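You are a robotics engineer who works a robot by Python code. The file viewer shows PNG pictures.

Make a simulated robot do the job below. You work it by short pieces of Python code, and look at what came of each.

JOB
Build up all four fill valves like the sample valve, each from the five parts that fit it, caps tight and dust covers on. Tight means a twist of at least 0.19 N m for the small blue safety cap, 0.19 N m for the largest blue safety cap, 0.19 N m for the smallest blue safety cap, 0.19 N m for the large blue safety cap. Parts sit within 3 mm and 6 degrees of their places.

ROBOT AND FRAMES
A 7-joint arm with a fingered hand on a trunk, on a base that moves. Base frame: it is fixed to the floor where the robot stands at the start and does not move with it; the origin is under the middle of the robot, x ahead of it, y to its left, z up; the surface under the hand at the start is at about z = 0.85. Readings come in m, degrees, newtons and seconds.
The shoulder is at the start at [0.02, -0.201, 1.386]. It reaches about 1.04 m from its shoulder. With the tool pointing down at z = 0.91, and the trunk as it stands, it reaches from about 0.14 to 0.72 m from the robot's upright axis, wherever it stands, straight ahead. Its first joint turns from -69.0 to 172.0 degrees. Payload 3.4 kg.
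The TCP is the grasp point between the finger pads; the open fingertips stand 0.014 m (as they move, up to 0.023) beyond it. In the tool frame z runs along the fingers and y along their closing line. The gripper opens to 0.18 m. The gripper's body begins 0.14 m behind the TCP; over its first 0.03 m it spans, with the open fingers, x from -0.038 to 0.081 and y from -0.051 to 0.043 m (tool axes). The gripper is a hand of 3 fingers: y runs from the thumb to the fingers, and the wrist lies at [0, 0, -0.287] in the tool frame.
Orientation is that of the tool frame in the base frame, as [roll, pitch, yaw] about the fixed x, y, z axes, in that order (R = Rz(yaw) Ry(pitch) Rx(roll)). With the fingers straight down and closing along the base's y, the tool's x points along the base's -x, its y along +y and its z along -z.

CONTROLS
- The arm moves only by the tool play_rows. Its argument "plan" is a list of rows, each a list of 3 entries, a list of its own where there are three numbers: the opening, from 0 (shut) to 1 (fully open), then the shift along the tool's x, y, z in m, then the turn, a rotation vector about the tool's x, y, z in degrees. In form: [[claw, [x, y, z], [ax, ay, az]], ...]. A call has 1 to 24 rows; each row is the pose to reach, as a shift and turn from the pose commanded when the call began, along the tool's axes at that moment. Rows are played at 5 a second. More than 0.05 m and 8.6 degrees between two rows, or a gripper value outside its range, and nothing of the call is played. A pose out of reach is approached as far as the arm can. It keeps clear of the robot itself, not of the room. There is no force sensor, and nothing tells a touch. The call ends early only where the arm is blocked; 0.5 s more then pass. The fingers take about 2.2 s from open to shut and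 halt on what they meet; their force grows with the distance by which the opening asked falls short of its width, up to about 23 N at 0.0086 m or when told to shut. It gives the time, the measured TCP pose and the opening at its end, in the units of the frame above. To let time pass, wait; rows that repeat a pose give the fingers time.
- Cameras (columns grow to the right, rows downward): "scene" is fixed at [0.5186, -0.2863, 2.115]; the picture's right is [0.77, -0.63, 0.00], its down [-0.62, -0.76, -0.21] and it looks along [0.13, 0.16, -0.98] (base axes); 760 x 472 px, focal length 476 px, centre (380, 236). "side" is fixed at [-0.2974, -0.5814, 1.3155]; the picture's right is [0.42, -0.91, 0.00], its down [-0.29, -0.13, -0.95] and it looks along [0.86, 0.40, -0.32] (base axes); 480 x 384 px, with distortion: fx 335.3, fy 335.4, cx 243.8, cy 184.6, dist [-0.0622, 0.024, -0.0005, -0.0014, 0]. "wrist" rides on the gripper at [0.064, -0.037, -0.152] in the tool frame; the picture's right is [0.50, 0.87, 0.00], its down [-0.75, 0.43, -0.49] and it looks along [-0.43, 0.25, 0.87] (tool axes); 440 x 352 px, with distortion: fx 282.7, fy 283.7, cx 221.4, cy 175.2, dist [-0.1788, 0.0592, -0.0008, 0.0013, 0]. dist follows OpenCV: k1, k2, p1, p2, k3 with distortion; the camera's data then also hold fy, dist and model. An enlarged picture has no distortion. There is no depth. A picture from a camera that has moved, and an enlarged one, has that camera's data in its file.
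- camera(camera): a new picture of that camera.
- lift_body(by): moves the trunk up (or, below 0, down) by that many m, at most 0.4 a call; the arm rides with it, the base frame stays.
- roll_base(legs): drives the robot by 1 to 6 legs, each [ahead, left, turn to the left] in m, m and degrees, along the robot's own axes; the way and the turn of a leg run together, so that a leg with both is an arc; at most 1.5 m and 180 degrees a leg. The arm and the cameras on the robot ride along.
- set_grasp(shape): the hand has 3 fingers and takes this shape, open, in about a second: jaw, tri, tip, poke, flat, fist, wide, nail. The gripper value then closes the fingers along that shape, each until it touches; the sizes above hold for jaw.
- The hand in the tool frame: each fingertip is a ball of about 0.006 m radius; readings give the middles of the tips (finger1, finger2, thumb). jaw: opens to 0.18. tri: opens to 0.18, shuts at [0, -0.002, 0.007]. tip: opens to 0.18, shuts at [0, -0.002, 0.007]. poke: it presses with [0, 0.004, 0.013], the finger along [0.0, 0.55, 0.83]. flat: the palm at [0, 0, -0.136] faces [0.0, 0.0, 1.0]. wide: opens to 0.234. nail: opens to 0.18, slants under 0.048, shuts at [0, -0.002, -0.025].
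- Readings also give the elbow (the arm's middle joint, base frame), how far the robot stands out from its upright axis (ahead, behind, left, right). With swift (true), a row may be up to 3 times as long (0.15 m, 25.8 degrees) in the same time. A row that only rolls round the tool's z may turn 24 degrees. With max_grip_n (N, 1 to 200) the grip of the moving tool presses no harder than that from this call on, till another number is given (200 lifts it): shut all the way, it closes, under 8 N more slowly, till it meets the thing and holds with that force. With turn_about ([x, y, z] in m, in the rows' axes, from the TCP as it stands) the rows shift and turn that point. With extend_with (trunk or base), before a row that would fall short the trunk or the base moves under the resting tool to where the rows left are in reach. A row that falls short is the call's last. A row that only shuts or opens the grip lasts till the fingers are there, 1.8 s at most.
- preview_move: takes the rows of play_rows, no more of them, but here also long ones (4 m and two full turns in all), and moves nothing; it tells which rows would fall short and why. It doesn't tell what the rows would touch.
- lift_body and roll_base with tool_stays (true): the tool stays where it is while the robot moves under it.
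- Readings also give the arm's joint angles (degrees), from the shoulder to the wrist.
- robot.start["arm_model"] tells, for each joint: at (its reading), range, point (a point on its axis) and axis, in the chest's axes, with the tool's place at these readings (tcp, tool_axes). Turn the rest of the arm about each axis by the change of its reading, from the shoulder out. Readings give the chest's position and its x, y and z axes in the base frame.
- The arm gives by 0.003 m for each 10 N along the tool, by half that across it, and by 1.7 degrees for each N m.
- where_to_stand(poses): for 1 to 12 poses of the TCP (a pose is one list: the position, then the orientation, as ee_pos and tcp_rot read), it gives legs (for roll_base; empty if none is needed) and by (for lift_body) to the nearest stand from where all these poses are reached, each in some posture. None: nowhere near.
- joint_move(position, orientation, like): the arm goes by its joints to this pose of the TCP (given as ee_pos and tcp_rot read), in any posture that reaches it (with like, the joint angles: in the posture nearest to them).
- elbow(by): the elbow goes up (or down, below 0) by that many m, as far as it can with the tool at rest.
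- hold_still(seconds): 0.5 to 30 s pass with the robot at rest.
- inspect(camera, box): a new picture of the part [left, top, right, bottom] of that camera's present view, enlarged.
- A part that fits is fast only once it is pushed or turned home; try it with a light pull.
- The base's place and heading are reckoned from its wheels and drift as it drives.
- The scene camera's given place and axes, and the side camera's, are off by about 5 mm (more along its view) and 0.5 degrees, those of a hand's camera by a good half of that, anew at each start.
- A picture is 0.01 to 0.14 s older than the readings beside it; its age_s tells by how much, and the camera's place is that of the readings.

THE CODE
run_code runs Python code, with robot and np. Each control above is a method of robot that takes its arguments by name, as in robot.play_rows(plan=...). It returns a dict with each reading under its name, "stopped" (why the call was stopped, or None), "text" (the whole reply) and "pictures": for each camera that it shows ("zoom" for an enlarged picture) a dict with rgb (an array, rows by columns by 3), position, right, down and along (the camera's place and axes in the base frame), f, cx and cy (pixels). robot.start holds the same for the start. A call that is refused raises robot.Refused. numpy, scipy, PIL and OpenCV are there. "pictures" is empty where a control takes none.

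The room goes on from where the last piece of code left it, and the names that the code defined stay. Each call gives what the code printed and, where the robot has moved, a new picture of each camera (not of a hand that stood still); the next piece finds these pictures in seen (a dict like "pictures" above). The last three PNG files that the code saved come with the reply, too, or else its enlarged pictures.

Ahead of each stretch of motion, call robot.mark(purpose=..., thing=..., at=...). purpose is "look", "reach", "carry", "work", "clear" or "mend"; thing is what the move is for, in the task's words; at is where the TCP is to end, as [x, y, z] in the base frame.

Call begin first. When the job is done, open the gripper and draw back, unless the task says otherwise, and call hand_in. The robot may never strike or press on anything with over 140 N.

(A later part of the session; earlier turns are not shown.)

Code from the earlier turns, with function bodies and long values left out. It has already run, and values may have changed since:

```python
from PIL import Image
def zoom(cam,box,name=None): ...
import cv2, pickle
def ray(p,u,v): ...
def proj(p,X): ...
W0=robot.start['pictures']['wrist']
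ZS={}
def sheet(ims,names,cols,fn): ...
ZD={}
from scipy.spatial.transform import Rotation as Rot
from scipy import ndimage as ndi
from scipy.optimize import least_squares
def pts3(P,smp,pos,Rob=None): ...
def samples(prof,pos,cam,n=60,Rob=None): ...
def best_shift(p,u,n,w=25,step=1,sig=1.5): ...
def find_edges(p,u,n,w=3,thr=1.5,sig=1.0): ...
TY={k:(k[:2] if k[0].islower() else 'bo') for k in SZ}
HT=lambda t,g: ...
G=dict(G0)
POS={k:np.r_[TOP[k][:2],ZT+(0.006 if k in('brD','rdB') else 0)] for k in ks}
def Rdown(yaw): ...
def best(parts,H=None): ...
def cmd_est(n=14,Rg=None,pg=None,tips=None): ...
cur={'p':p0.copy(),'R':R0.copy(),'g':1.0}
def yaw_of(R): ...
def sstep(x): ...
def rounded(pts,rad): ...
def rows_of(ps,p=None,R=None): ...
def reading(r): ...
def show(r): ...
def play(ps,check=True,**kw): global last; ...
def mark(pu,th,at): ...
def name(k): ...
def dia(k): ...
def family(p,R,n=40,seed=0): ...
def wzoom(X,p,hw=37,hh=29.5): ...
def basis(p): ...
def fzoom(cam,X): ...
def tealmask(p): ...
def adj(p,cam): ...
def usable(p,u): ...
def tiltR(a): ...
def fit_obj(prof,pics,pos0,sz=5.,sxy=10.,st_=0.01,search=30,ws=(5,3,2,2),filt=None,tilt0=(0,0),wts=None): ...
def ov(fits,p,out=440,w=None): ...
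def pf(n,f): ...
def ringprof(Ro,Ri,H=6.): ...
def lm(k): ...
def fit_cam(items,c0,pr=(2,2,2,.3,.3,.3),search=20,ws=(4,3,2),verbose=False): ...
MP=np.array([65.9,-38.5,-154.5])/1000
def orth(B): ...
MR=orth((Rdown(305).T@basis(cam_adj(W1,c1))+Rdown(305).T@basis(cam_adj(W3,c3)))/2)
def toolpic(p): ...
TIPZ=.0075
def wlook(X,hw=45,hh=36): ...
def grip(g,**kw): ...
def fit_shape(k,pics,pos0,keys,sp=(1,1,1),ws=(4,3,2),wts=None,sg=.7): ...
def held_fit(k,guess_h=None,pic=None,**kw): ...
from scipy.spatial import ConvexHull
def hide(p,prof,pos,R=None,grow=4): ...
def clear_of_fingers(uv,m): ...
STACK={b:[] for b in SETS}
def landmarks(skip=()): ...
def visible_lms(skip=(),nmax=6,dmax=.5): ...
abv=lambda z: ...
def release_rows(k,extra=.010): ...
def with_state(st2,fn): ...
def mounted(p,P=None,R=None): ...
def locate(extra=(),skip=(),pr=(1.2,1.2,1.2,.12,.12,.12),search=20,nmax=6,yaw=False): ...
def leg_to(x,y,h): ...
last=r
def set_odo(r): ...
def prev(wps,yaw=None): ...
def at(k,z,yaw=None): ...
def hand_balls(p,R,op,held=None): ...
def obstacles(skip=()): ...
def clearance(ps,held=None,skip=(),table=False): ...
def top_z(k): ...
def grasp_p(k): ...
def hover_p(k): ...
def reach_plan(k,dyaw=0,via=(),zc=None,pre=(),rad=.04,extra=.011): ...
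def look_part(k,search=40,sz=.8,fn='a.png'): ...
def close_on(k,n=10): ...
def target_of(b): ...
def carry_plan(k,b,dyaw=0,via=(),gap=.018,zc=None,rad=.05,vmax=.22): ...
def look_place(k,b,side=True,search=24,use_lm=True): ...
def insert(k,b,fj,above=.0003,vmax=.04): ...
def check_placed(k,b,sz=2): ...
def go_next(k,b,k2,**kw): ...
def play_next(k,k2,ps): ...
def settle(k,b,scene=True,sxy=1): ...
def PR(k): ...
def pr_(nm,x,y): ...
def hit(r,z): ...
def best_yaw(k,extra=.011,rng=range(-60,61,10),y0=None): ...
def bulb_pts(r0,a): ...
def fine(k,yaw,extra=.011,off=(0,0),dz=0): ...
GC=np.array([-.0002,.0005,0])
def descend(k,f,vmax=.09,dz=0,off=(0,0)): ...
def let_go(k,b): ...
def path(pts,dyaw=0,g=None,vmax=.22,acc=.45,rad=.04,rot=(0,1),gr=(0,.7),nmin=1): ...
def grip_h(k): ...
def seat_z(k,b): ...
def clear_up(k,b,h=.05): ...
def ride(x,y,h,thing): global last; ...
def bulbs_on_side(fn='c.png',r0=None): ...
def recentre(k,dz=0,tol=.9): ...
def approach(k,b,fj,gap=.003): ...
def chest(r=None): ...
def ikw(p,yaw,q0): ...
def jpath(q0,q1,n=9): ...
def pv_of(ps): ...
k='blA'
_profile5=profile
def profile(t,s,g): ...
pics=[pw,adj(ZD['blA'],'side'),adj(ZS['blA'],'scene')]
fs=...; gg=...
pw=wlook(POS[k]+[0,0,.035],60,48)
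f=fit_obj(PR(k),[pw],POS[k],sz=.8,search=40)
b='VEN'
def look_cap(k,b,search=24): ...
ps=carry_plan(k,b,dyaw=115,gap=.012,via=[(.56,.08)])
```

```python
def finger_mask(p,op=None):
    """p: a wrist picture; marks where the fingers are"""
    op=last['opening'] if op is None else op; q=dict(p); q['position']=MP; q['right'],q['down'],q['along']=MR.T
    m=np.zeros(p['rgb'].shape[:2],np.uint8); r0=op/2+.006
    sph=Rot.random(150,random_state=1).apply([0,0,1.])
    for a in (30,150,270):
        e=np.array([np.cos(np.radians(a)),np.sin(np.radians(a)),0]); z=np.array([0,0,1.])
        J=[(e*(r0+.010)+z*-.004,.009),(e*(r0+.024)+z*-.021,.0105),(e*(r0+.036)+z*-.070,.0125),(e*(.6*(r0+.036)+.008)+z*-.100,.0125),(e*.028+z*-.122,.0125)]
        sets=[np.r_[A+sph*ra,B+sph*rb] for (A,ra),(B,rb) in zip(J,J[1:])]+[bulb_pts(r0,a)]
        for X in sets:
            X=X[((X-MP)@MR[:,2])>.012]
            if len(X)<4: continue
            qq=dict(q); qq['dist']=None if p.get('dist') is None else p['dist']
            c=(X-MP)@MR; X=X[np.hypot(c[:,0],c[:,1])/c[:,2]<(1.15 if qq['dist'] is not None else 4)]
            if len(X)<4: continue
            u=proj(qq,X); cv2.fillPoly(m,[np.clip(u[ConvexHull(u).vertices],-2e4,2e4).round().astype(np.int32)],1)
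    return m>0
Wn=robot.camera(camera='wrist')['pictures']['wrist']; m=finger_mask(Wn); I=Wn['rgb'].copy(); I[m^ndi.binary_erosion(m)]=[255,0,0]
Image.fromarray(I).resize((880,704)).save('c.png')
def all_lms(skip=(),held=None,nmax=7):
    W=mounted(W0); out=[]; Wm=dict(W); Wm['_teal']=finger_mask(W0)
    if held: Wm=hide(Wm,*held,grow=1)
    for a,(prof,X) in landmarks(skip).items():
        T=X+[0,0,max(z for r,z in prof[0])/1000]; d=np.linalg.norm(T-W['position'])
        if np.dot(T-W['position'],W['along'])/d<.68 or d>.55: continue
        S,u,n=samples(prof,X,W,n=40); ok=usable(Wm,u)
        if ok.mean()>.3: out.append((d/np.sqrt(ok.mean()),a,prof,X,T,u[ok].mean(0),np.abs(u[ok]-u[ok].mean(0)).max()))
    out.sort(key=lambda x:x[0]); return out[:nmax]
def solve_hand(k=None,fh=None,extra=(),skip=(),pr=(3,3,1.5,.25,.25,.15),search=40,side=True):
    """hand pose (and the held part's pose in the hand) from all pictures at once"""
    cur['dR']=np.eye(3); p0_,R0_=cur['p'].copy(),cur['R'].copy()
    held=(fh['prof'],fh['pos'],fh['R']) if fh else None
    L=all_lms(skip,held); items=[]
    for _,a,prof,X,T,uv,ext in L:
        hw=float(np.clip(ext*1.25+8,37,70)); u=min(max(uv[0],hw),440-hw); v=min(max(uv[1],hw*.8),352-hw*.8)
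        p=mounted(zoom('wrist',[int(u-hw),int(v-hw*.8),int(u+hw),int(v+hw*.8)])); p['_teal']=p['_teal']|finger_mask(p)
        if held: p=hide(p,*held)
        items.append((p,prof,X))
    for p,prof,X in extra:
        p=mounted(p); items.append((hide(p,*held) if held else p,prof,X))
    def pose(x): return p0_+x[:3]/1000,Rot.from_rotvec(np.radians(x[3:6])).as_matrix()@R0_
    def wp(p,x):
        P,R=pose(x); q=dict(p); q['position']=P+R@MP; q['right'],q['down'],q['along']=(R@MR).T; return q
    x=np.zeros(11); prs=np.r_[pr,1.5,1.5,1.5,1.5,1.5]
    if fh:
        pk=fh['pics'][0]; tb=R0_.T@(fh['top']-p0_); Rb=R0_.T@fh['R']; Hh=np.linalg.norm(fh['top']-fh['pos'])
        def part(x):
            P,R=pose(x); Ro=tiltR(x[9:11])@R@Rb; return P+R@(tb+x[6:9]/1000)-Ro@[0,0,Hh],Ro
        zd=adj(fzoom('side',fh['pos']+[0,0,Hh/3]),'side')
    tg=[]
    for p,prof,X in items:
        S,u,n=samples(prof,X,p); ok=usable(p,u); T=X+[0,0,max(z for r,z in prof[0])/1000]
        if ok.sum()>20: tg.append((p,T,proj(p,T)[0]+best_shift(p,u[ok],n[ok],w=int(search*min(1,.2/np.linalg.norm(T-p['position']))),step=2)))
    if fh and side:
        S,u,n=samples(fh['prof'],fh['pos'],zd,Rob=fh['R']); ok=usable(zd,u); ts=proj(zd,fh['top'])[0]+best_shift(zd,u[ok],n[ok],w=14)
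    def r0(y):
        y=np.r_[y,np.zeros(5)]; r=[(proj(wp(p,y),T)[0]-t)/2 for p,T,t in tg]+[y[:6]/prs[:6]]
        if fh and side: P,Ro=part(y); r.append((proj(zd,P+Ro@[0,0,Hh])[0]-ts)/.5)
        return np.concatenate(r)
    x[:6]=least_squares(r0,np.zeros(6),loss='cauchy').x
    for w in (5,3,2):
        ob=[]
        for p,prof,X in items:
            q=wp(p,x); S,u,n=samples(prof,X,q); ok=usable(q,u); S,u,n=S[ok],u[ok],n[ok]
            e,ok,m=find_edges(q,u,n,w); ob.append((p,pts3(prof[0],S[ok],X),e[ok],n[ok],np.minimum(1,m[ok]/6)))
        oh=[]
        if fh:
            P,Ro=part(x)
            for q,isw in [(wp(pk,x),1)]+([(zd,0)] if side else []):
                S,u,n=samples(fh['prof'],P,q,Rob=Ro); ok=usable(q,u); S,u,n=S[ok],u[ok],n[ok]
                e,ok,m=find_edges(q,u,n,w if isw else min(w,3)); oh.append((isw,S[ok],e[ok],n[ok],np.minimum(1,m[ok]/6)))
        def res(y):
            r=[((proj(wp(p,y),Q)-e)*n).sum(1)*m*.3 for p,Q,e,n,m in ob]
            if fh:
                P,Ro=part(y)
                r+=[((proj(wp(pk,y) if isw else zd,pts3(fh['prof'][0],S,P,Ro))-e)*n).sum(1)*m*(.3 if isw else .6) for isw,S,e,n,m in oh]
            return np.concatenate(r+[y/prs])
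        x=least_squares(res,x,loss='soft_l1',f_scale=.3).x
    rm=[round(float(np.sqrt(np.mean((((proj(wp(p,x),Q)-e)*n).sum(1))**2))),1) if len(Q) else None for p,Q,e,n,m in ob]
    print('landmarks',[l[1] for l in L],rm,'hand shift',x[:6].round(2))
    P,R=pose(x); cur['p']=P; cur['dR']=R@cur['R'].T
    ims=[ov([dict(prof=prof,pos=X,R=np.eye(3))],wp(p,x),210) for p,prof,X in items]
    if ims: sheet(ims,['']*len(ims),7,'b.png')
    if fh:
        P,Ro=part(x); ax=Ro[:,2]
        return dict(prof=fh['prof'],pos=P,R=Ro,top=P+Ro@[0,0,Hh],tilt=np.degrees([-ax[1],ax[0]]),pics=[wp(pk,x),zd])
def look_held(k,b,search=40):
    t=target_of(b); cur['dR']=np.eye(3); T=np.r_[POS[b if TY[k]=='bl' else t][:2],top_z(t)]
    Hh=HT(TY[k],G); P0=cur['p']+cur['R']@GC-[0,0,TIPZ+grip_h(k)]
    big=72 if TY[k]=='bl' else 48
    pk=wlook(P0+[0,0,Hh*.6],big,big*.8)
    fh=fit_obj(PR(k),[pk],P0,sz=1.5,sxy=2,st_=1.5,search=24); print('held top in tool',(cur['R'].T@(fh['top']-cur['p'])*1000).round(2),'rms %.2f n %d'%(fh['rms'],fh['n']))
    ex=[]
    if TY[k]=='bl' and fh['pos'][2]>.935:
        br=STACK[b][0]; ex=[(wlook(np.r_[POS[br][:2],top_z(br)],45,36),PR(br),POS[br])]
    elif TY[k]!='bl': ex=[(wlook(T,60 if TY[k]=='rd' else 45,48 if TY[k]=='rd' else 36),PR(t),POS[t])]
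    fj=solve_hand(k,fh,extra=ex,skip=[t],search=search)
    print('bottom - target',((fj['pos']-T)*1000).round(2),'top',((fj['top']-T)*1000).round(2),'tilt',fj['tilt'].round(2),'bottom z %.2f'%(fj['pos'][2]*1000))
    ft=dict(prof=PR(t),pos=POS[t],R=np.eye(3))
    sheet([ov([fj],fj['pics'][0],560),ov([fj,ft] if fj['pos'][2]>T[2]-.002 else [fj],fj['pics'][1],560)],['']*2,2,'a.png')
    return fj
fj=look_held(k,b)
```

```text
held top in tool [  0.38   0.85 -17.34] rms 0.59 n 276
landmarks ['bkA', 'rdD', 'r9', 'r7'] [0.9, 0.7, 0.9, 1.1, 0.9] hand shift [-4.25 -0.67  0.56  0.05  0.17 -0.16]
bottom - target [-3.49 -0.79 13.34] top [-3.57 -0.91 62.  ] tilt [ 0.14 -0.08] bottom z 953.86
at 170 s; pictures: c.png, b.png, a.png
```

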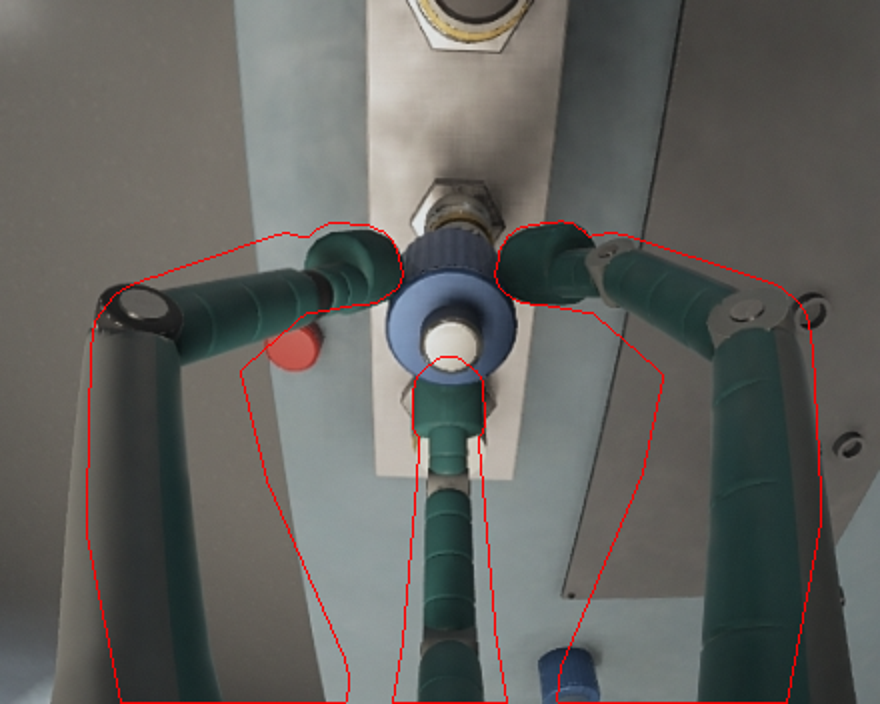

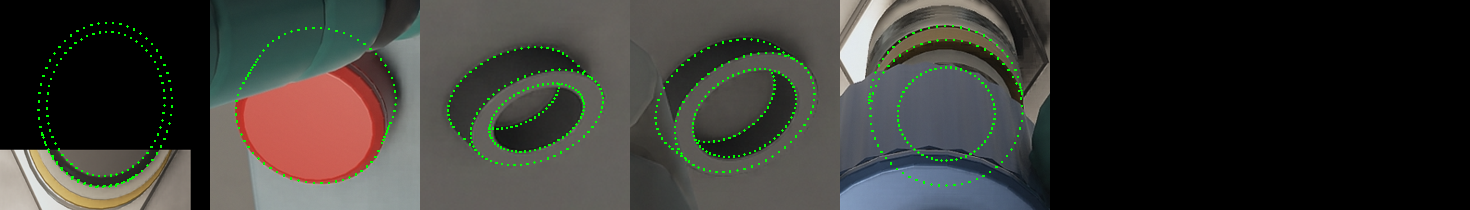

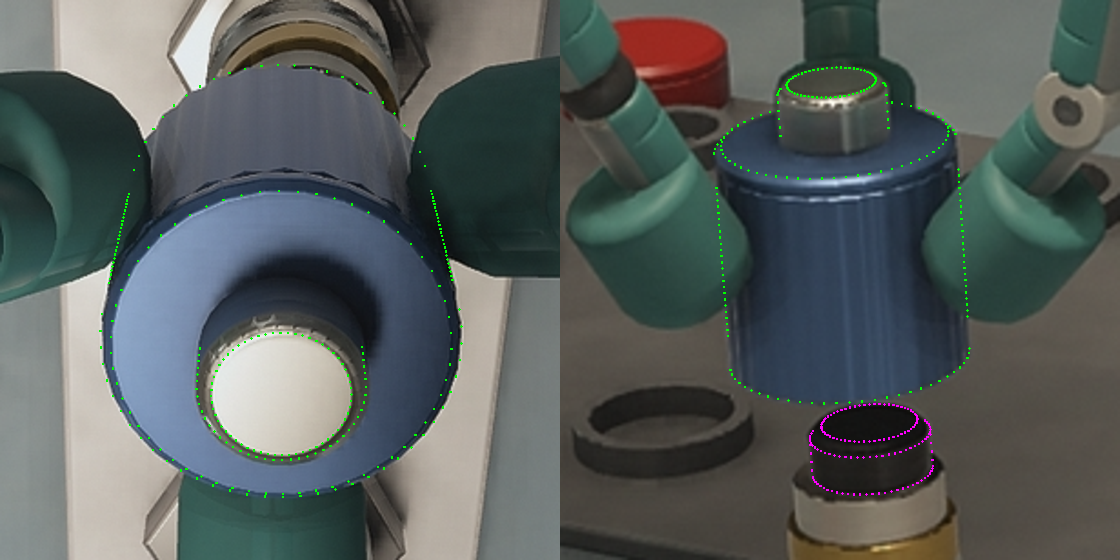

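```python
PROX=[np.array([(40,150),(60,140),(92,150),(97,250),(118,352),(15,352),(28,230)],float)]
PROX.append(np.c_[448-PROX[0][:,0],PROX[0][:,1]]); PROX.append(np.array([(208,235),(240,235),(246,352),(202,352)],float))
def finger_mask(p,op=None):
    op=last['opening'] if op is None else op; q=dict(p); q['position']=MP; q['right'],q['down'],q['along']=MR.T
    m=np.zeros(p['rgb'].shape[:2],np.uint8); r0=op/2+.006
    sph=Rot.random(150,random_state=1).apply([0,0,1.]); Wt=dict(W0); Wt['position']=MP; Wt['right'],Wt['down'],Wt['along']=MR.T
    for a in (30,150,270):
        e=np.array([np.cos(np.radians(a)),np.sin(np.radians(a)),0]); z=np.array([0,0,1.])
        J=[(e*(r0+.010)+z*-.004,.008),(e*(r0+.022)+z*-.022,.009),(e*(r0+.036)+z*-.069,.0105)]
        for X in [np.r_[A+sph*ra,B+sph*rb] for (A,ra),(B,rb) in zip(J,J[1:])]+[bulb_pts(r0,a)]:
            u=proj(q,X); cv2.fillPoly(m,[np.clip(u[ConvexHull(u).vertices],-2e4,2e4).round().astype(np.int32)],1)
    for P,sg in zip(PROX,(-1,1,0)):
        P=P+[sg*(op-.035)*750,0]; X=np.array([ray(Wt,*uv)[1]*.1+MP for uv in P])
        cv2.fillPoly(m,[np.clip(proj(q,X),-2e4,2e4).round().astype(np.int32)],1)
    return m>0
def held_rel(fj):
    R=cur['dR']@cur['R']; return R.T@((fj['pos']*.7+fj['top']*.3)-cur['p']),R.T@(fj['pos']-cur['p'])
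def lower_cap(k,b,fj,z,dyaw=0,vmax=.04,first=.3,axis=None):
    mid,bot=held_rel(fj); R=cur['dR']@Rot.from_euler('z',dyaw,degrees=True).as_matrix()@cur['R']
    ax=POS[b][:2] if axis is None else axis
    tg=np.r_[ax-(R@mid)[:2],z-(R@bot)[2]]; d=tg-cur['p']; print('move',(d*1000).round(2))
    mark('carry',name(k),tg); play(path([np.r_[tg[:2],cur['p'][2]+d[2]*first],tg],dyaw=dyaw,rad=.003,vmax=vmax,acc=.12))
lower_cap(k,b,fj,.9275,dyaw=70); fj=look_held(k,b); print(last["joints allow a turn about the tool's z of"])
```

```text
move [  4.53   0.1  -26.36]
t 173.8 stopped None read-exp mm [-0.   1.8 -1.6] deg [ 0.   -0.14 -0.24] open 0.0347 q [37.5, 129.1, -123.2, 136.4, -148.3, 18.8, -135.8] elb [0.4549, -0.1101, 1.5952]
held top in tool [  0.86  -0.13 -18.3 ] rms 0.88 n 279
landmarks ['bkA', 'rdD', 'r10', 'r6', 'r9', 'r11'] [0.7, 0.8, 0.9, 0.9, 0.9, 0.9] hand shift [ 0.95  2.09 -1.96  0.25 -0.07 -0.06]
bottom - target [  0.82   1.87 -15.02] top [ 0.38  1.33 33.63] tilt [ 0.64 -0.52] bottom z 925.49
[360.0, -50.0]
at 174 s; pictures: scene, wrist, side, b.png, a.png
```

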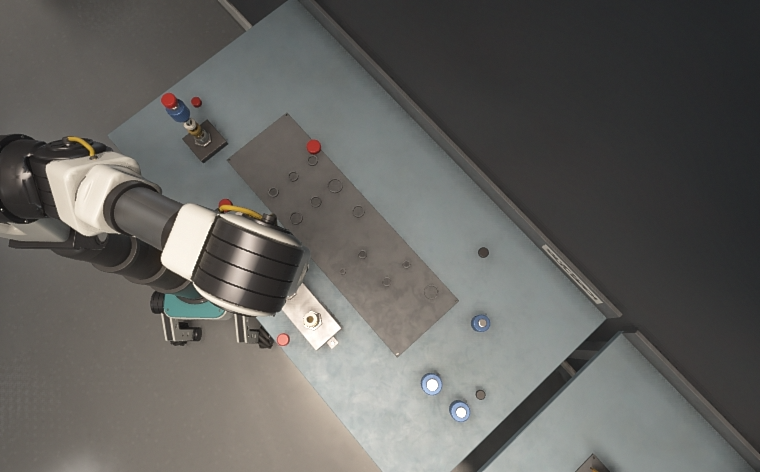

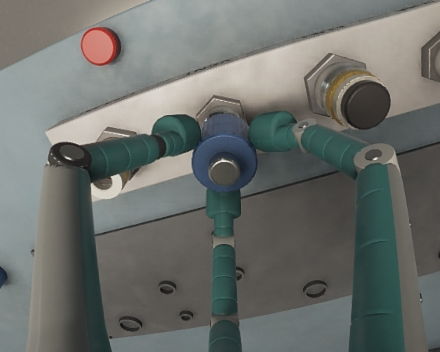

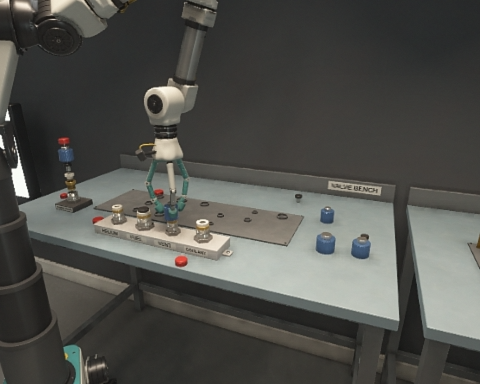

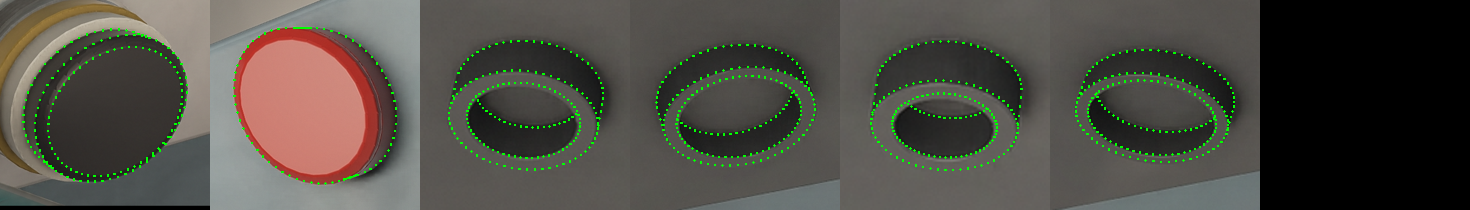

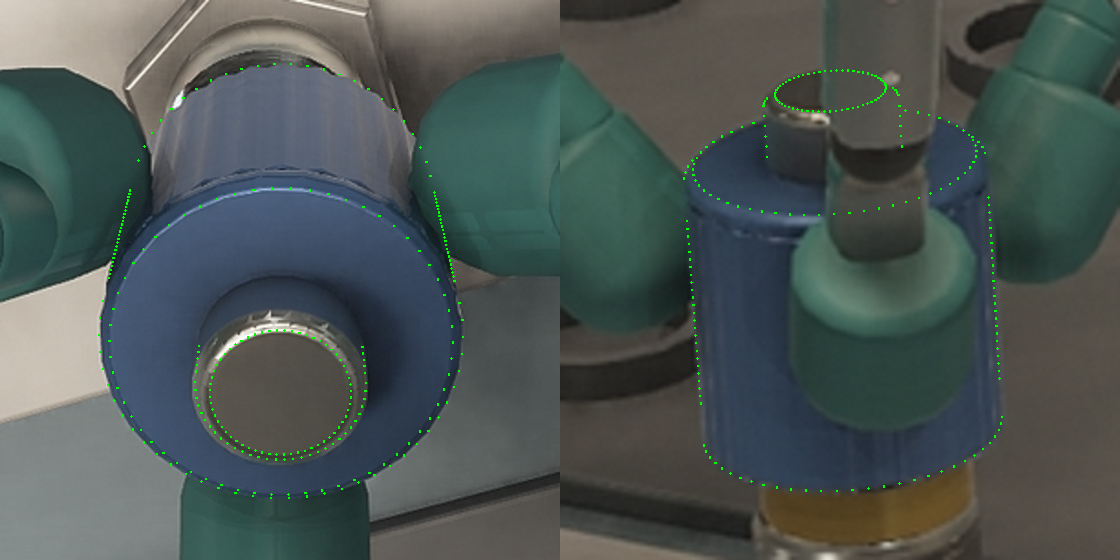

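```python
lower_cap(k,b,fj,.9115,vmax=.025,first=.08); fj=look_held(k,b,search=24)
```

```text
move [ -0.69  -1.71 -13.99]
t 175.3 stopped None read-exp mm [-0.3 -1.2  0.5] deg [-0.07 -0.07 -0.24] open 0.0345 q [40.6, 127.5, -125.9, 135.0, -149.7, 19.8, -134.9] elb [0.4571, -0.118, 1.5768]
held top in tool [  1.64   0.02 -19.49] rms 0.85 n 259
landmarks ['bkA', 'rdD', 'whB', 'r10', 'r6', 'r9', 'r11'] [0.7, 0.9, 0.7, 1.0, 0.9, 0.9, 1.0] hand shift [-0.04  0.06  0.29  0.24 -0.04 -0.08]
bottom - target [ -0.21   0.13 -28.77] top [-0.29  0.23 19.89] tilt [-0.13 -0.09] bottom z 911.75
at 175 s; pictures: scene, wrist, side, b.png, a.png
```

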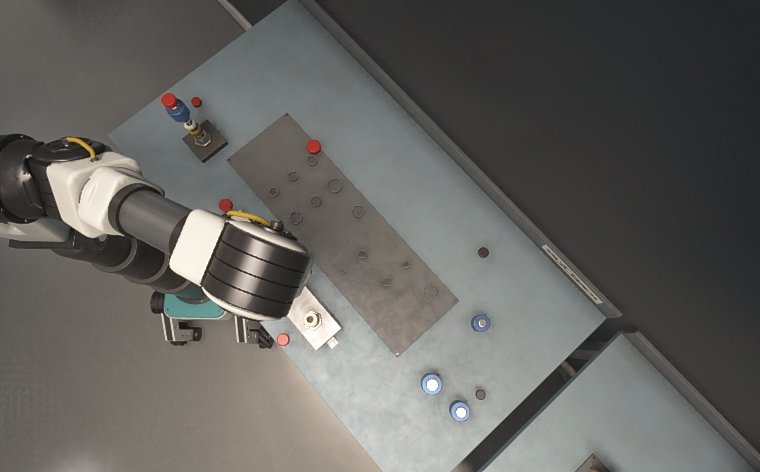

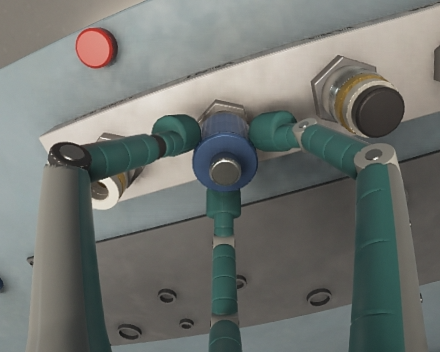

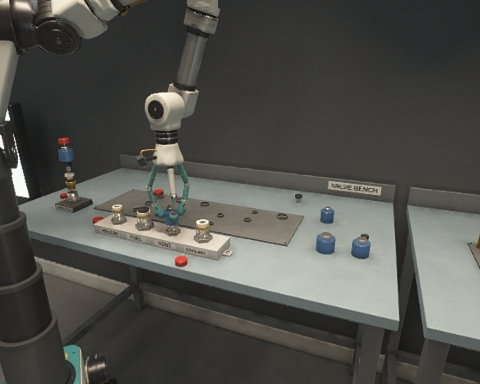

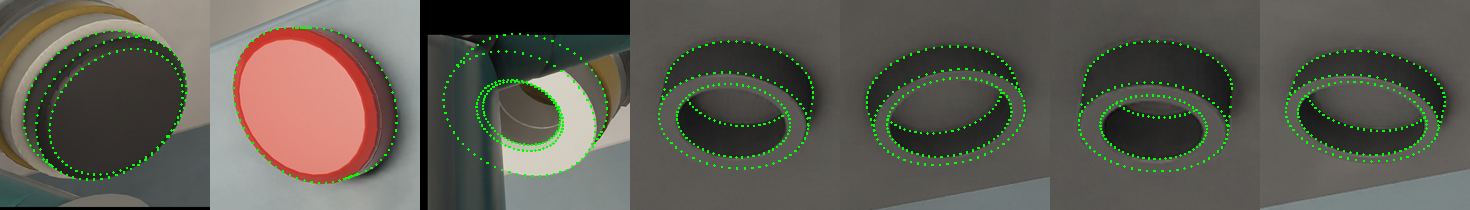

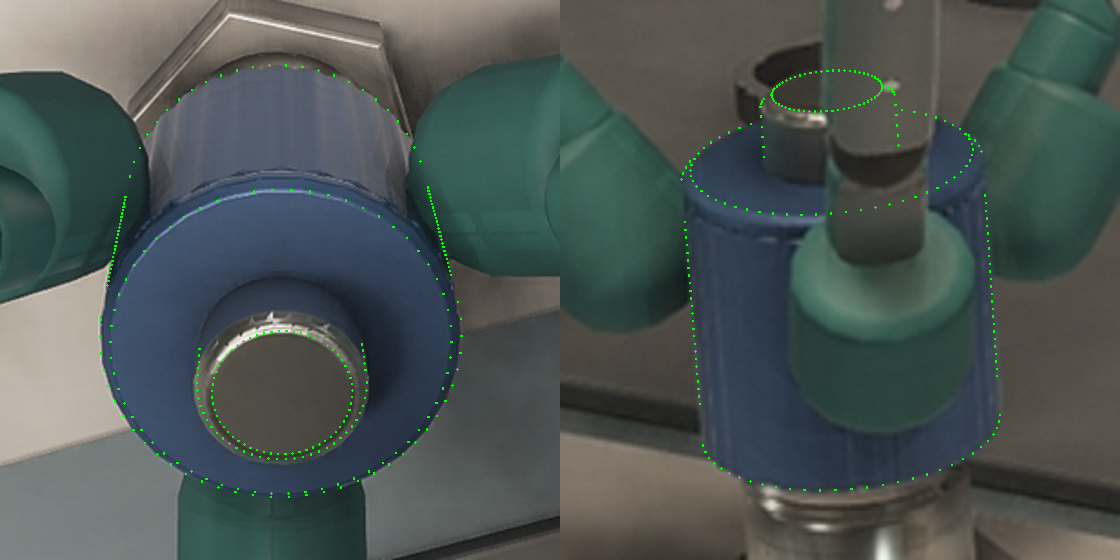

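```python
def cap_z(k,b,z0,fn=None):
    P0=np.r_[POS[b][:2],z0]; zd=adj(fzoom('side',P0+[0,0,.016]),'side')
    f=fit_obj(PR(k),[zd],P0,sz=3,sxy=.25,st_=.3,search=8,ws=(3,2,2))
    lat=(f['pos']-P0)[:2]*1000
    if fn: ov([f],zd,600).save(fn)
    return f['pos'][2],lat,f['rms']
def nudge(dz,n=2,**kw):
    return play(path([cur['p']+[0,0,dz]],nmin=n,vmax=.02),check=False,**kw)
print(cap_z(k,b,.9117))
mark('carry',name(k),cur['p']+[0,0,-.003]); nudge(-.003,3); print(cap_z(k,b,.9095,'c.png'),last['fingertips'])
```

```text
(np.float64(0.9116444745721021), array([-0.15641997,  0.3145305 ]), np.float64(0.41615687468454804))
t 176.5 stopped None read-exp mm [0.  0.1 1.8] deg [-0.07 -0.07 -0.24] open 0.0354 q [40.8, 127.3, -126.0, 134.8, -149.7, 19.9, -134.8] elb [0.4603, -0.1195, 1.5772]
(np.float64(0.9116860552008804), array([-0.18936243,  0.16595297]), np.float64(0.47480516062759054)) [[0.0202, 0.0109, 0.0067], [-0.019, 0.0097, 0.0067], [-0.0002, -0.0229, 0.0069]]
at 177 s; pictures: scene, wrist, side, c.png
```

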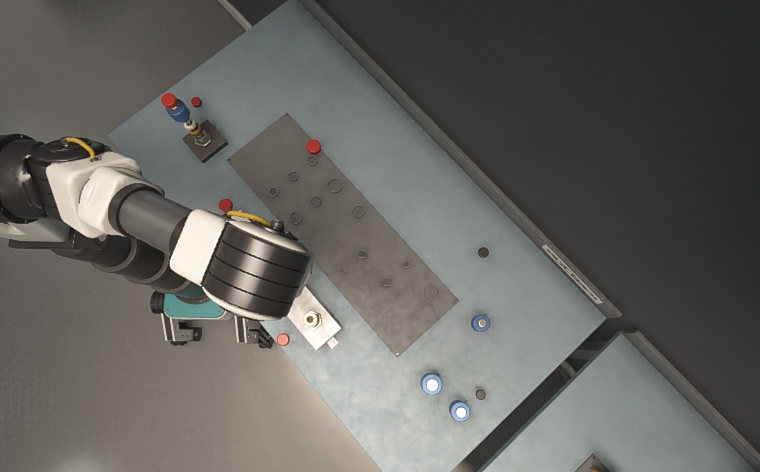

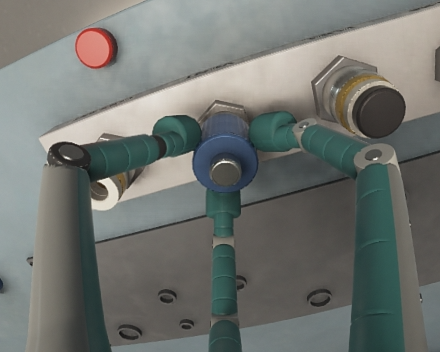

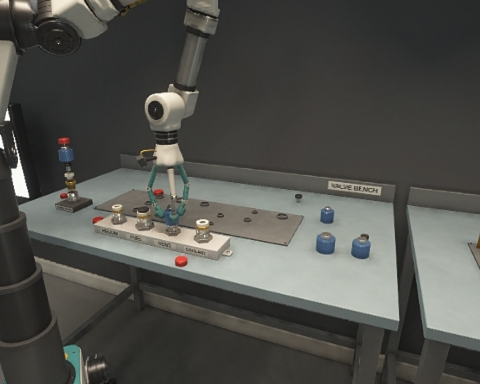

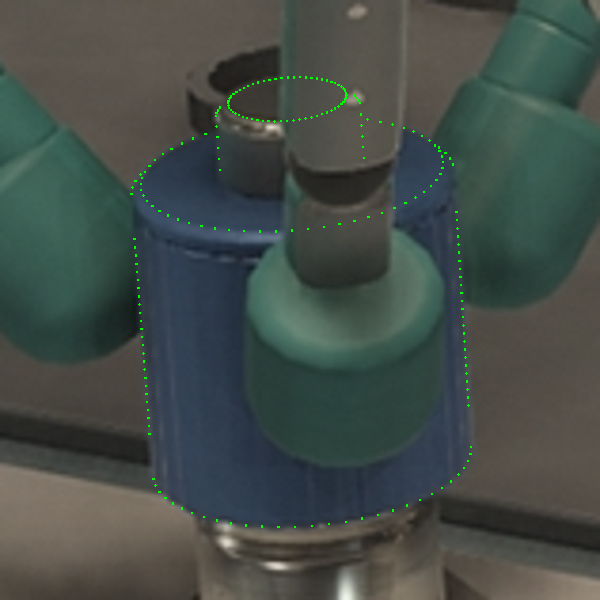

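```python
CAPC=held_rel(fj)[0]*[1,1,0]; print('cap centre in tool',CAPC*1000)
def turn(deg,dz=0,step=15,**kw):
    n=max(2,int(np.ceil(abs(deg)/step))+1); c=cur['p']+cur['R']@CAPC; ps=[]
    w=np.ones(n); 
    if n>2: w[0]=w[-1]=.5
    s=np.cumsum(w)/w.sum()
    for t in s:
        R=cur['R']@Rot.from_euler('z',deg*t,degrees=True).as_matrix()
        ps.append((c-R@CAPC+[0,0,dz*t],R,cur['g']))
    return play(ps,**kw)
def lag(r=None):
    p,R=reading(r or last); return round(float(np.degrees(Rot.from_matrix(R@cur['R'].T).as_rotvec())[2]),2)
def knurl(k):
    """the cap's side as the wrist camera sees it, unrolled round its axis"""
    P0=cur['p']+cur['R']@CAPC-[0,0,TIPZ+grip_h(k)]; cur['dR']=np.eye(3)
    pk=wlook(P0+[0,0,.03],66,53); f=fit_obj(PR(k),[pk],P0+[0,0,.001],sz=2,sxy=2,st_=1,search=24)
    R=dia(k)/2; th=np.radians(np.arange(-30-55,-30+55,.25)); rows=[]
    for z in np.linspace(.004,.036,60):
        X=f['pos']+(f['R']@(np.stack([np.cos(th),np.sin(th),0*th],1)*R@cur['R'].T+[0,0,z]).T).T; u=proj(pk,X)
        rows.append([ndi.map_coordinates(pk['rgb'][...,c].astype(float),[u[:,1]-.5,u[:,0]-.5],order=1) for c in range(3)])
    I=np.array(rows).transpose(0,2,1); return I,f,pk
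KN=[knurl(k)]; print('lag',lag())
mark('work',name(k),cur['p']); turn(120,-.0005); print('lag',lag(),cap_z(k,b,.9105,'c.png'),last['fingertips'])
KN.append(knurl(k))
def kn_sheet():
    sheet([Image.fromarray(x[2]['rgb']) for x in KN[-6:]],['']*6,3,'a.png')
kn_sheet()
```

```text
cap centre in tool [0.89827925 0.19399825 0.        ]
lag -0.24
t 179.0 stopped None read-exp mm [-1.1  0.7  3. ] deg [ 0.17  0.15 -0.04] open 0.0355 q [53.5, 136.5, -133.1, 131.2, -127.6, 22.8, -46.6] elb [0.3821, -0.1502, 1.5668]
lag -0.04 (np.float64(0.9109577617723985), array([-0.12287132,  0.2126644 ]), np.float64(0.4724795744147402)) [[0.0201, 0.0111, 0.0057], [-0.0193, 0.0112, 0.007], [-0.0002, -0.0235, 0.0061]]
at 179 s; pictures: scene, wrist, side, c.png, a.png
```

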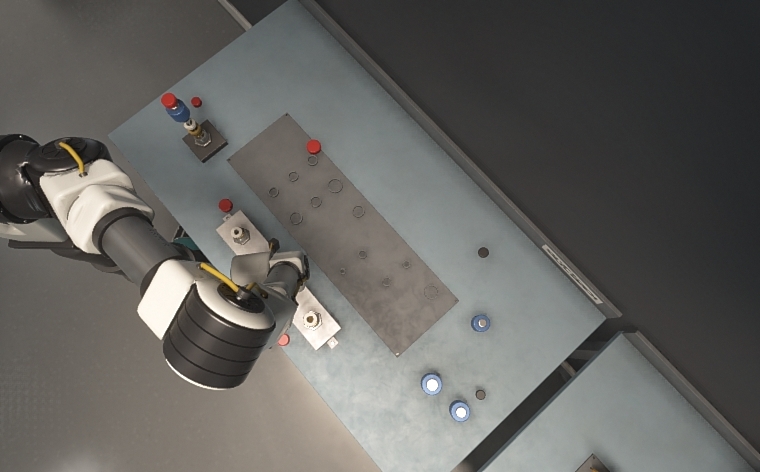

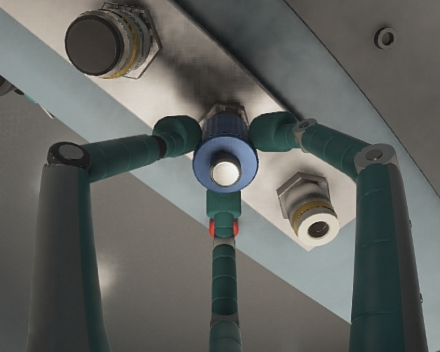

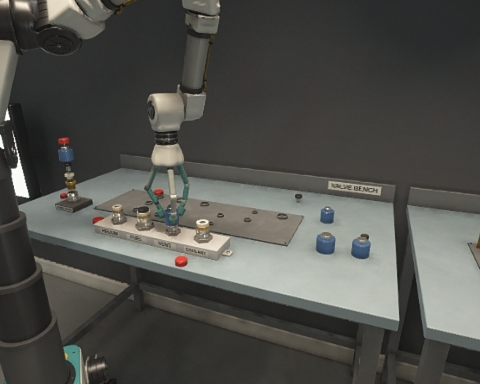

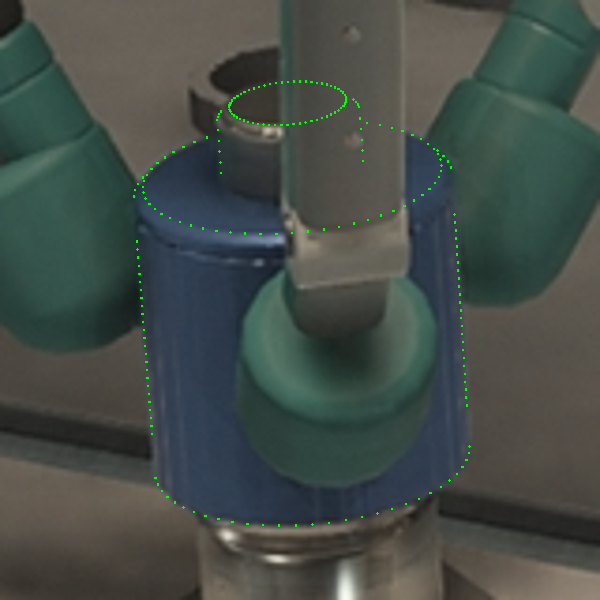

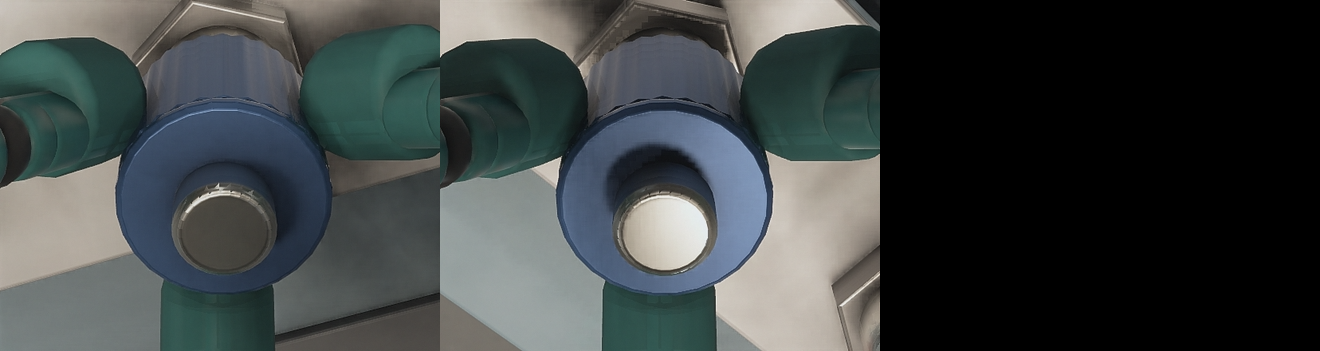

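```python
turn(120,-.0005); print('lag',lag(),cap_z(k,b,.9102,'c.png'),last['fingertips'],last["joints allow a turn about the tool's z of"])
KN.append(knurl(k)); kn_sheet()
```

```text
t 181.3 stopped None read-exp mm [ 0.4 -1.4  2.4] deg [ 0.24  0.14 -0.24] open 0.0355 q [53.6, 136.2, -133.1, 131.1, -127.7, 22.9, 73.8] elb [0.385, -0.1506, 1.5648]
lag -0.24 (np.float64(0.9103113972825458), array([-0.10946279,  0.19009021]), np.float64(0.5362163393260618)) [[0.0197, 0.012, 0.0054], [-0.0206, 0.0104, 0.0067], [-0.0002, -0.0235, 0.0061]] [120.0, -290.0]
at 181 s; pictures: scene, wrist, side, c.png, a.png
```

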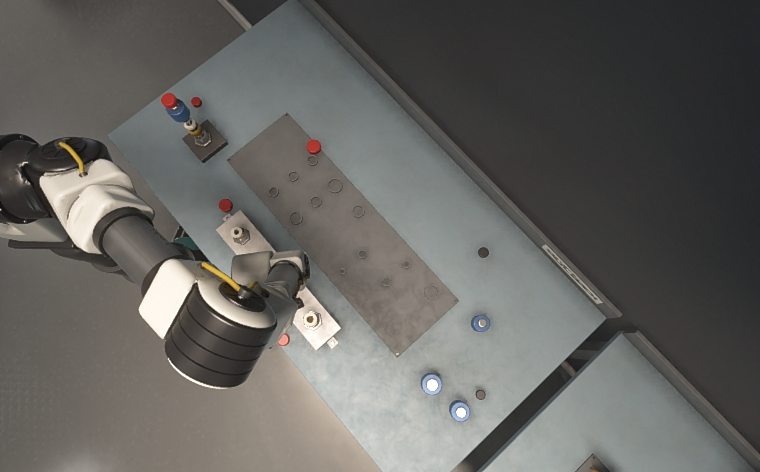

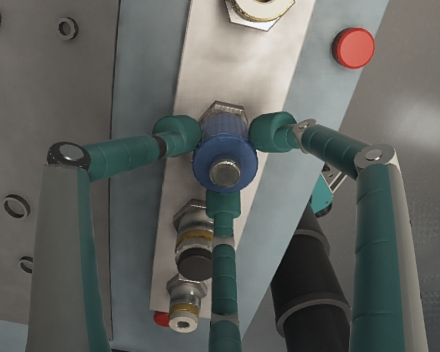

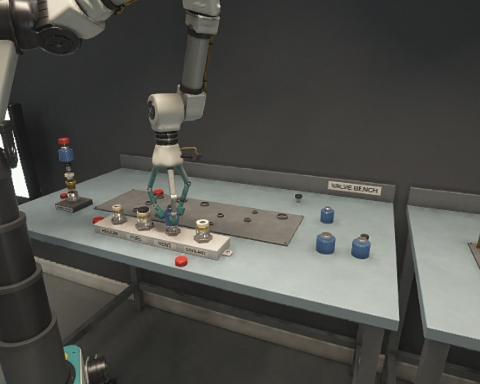

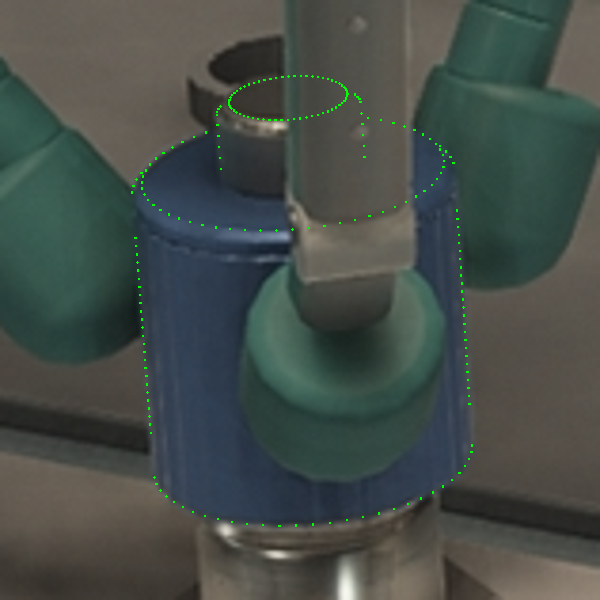

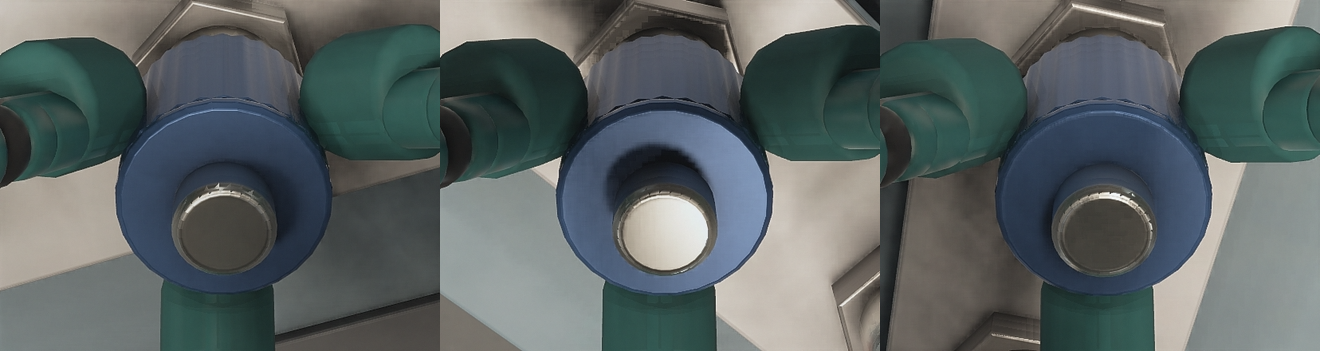

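```python
def unroll(k,f,pk,R_):
    R=dia(k)/2; th=np.radians(np.arange(-85,25,.25)); rows=[]
    for z in np.r_[np.linspace(-.003,.003,30),np.linspace(.004,.030,20),np.linspace(.031,.040,45)]:
        X=f['pos']+(f['R']@(np.stack([np.cos(th),np.sin(th),0*th],1)*R@R_.T+[0,0,z]).T).T; u=proj(pk,X)
        rows.append([ndi.map_coordinates(pk['rgb'][...,c].astype(float),[u[:,1]-.5,u[:,0]-.5],order=1) for c in range(3)])
    return np.array(rows).transpose(0,2,1)
ims=[]
for I,f_,pk in KN:
    R_=basis(pk)@MR.T; U=unroll(k,f_,pk,R_); ims.append(Image.fromarray(np.clip(U*1.8,0,255).astype(np.uint8)).resize((1320,285),Image.BICUBIC))
sheet(ims,['']*3,1,'a.png')
```

```text
at 181 s; pictures: a.png
```

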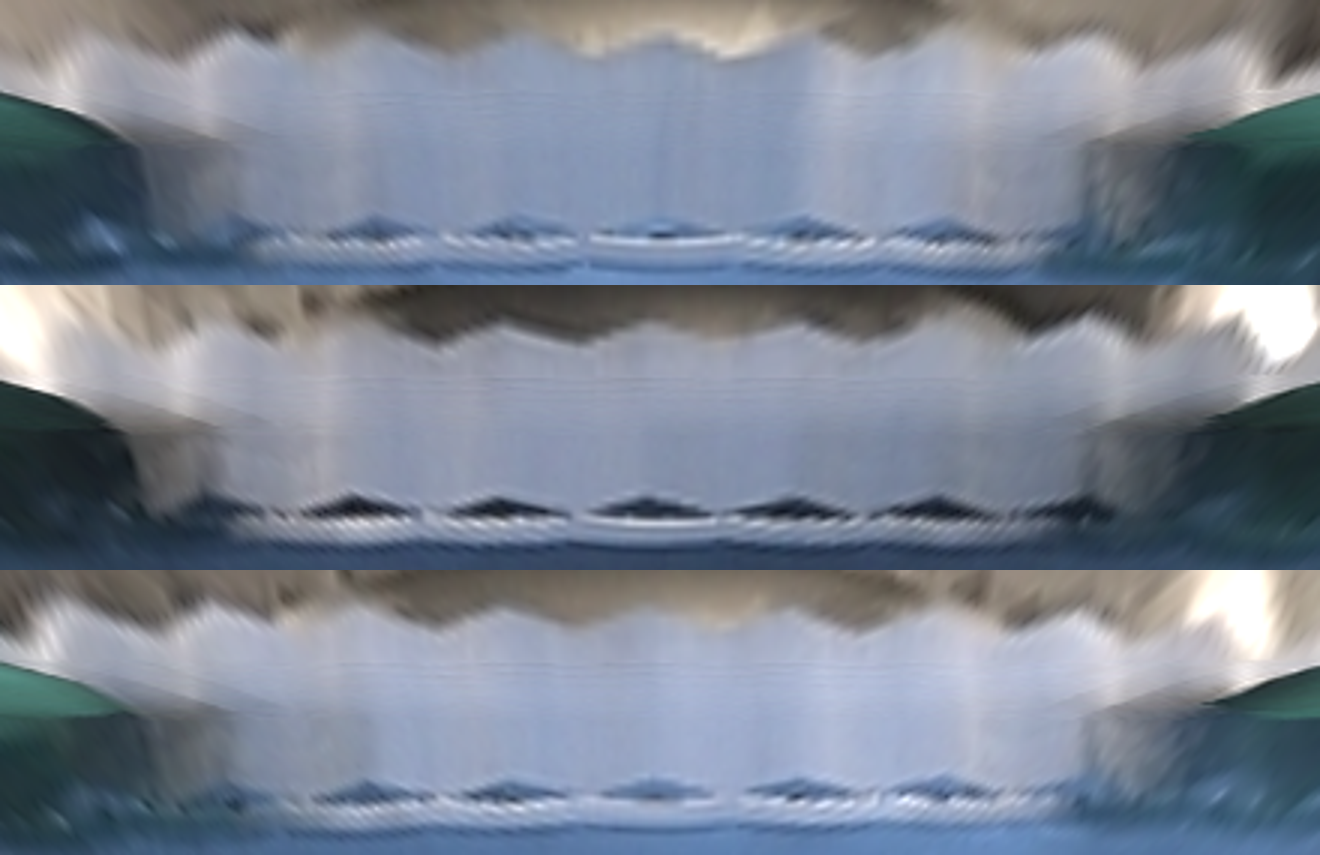

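```python
def kphase(k,show_list=None):
    I,f_,pk=knurl(k); U=unroll(k,f_,pk,basis(pk)@MR.T)
    B=ndi.gaussian_filter(U,(1,2,0)); bl=(B[...,2]-B[...,0])/(B.sum(2)+30)
    th=np.arange(-85,25,.25); sel=(th>-66)&(th<=6)
    g=bl[:30]; lo,hi=g[:4].mean(0),g[-4:].mean(0); h=np.clip((g-lo)/(hi-lo+1e-9),0,1).sum(0)
    h=h[sel]-np.polyval(np.polyfit(th[sel],h[sel],2),th[sel]); c=(h*np.exp(2j*np.pi*th[sel]/12)).mean()
    UN.append(Image.fromarray(np.clip(U*1.6,0,255).astype(np.uint8)).resize((1100,150),Image.BICUBIC))
    return round(float(np.angle(c)/2/np.pi*12),2),round(float(abs(c)),2)
UN=[]; print(kphase(k)); TOT=240
for i in range(3):
    turn(30,-.0001); TOT+=30; z=cap_z(k,b,.910)[0]; ph=kphase(k); print('total',TOT,'lag',lag(),'z %.2f'%(z*1000),'knurl',ph,last['fingertips'])
    if lag()>.15: break
sheet(UN,['']*len(UN),1,'a.png')
```

```text
(4.93, 1.41)
t 182.6 stopped None read-exp mm [ 0.5 -1.2  2.4] deg [ 0.5  -0.07 -0.14] open 0.0359 q [54.5, 136.6, -133.7, 130.6, -127.0, 22.7, 102.5] elb [0.3803, -0.1509, 1.564]
total 270 lag -0.14 z 910.27 knurl (3.59, 1.28) [[0.0202, 0.0108, 0.0065], [-0.0196, 0.0113, 0.0075], [-0.0004, -0.022, 0.0064]]
t 183.7 stopped None read-exp mm [-0.4 -0.1  1.3] deg [ 0.29  0.08 -0.14] open 0.0359 q [54.1, 136.4, -133.5, 130.6, -127.0, 22.6, 132.8] elb [0.3815, -0.1498, 1.5656]
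total 300 lag -0.14 z 910.05 knurl (4.61, 1.35) [[0.0194, 0.0124, 0.0056], [-0.0196, 0.0113, 0.0075], [-0.0004, -0.022, 0.0064]]
t 184.9 stopped None read-exp mm [-0.4  0.   1.2] deg [ 0.19 -0.05 -0.24] open 0.0365 q [59.7, 141.4, -135.1, 129.9, -121.2, 26.7, 152.4] elb [0.3414, -0.1609, 1.5539]
total 330 lag -0.24 z 909.81 knurl (3.86, 1.34) [[0.0199, 0.0109, 0.0058], [-0.0196, 0.0113, 0.0075], [-0.0004, -0.022, 0.0064]]
at 185 s; pictures: scene, wrist, side, a.png
```

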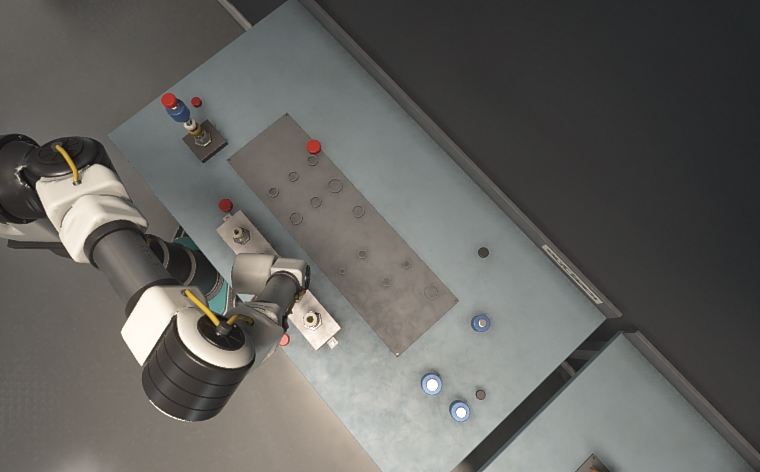

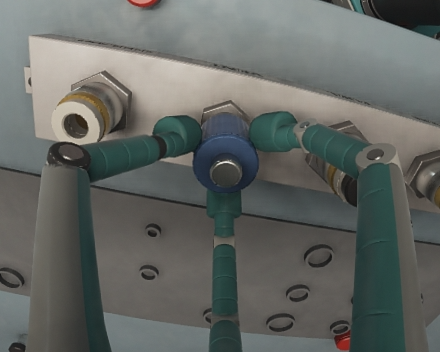

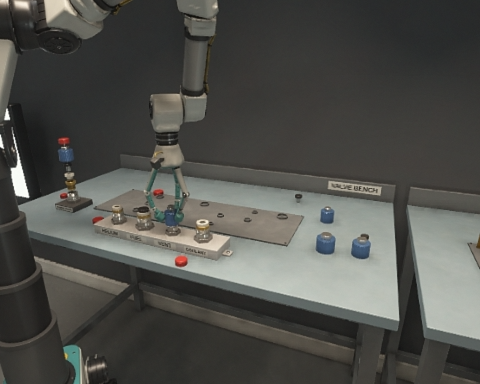

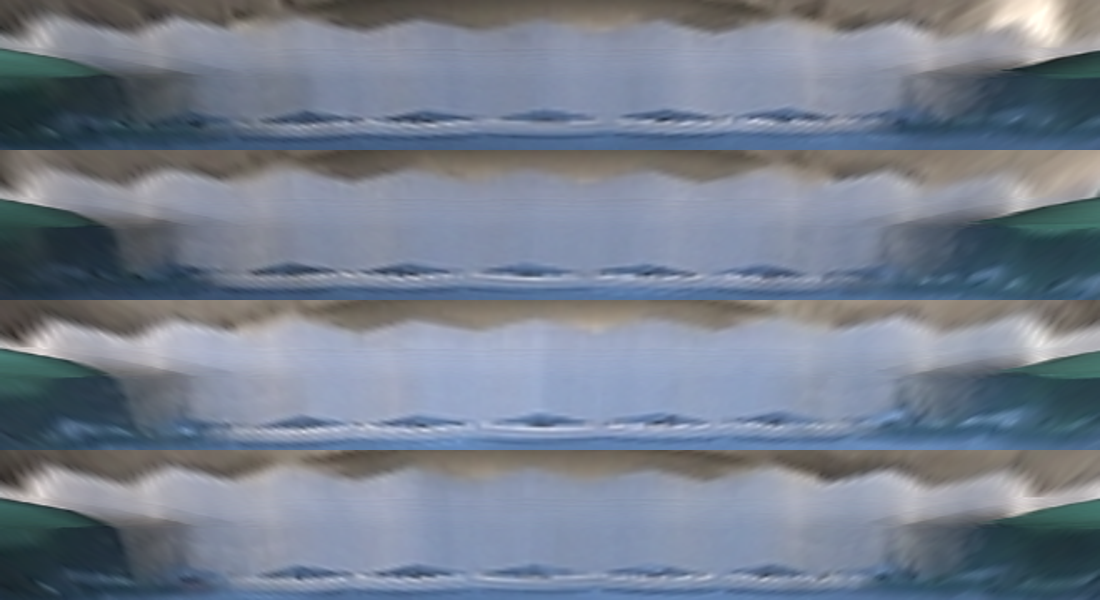

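```python
print(last["joints allow a turn about the tool's z of"])
turn(25,-.0001); TOT+=25; z=cap_z(k,b,.910)[0]; ph=kphase(k); print('total',TOT,'lag',lag(),'z %.2f'%(z*1000),'knurl',ph,last['fingertips'],last["joints allow a turn about the tool's z of"])
sheet(UN[-3:],['']*3,1,'a.png')
```

```text
[30.0, -360.0]
t 186.1 stopped None read-exp mm [-1.   0.2  0.6] deg [ 0.14  0.01 -0.14] open 0.0365 q [63.5, 145.9, -135.4, 129.7, -117.7, 30.5, 170.1] elb [0.308, -0.1668, 1.5466]
total 355 lag -0.14 z 909.61 knurl (4.02, 1.41) [[0.0199, 0.0109, 0.0058], [-0.0196, 0.0113, 0.0075], [-0.0004, -0.022, 0.0064]] [0.0, -360.0]
at 186 s; pictures: scene, wrist, side, a.png
```

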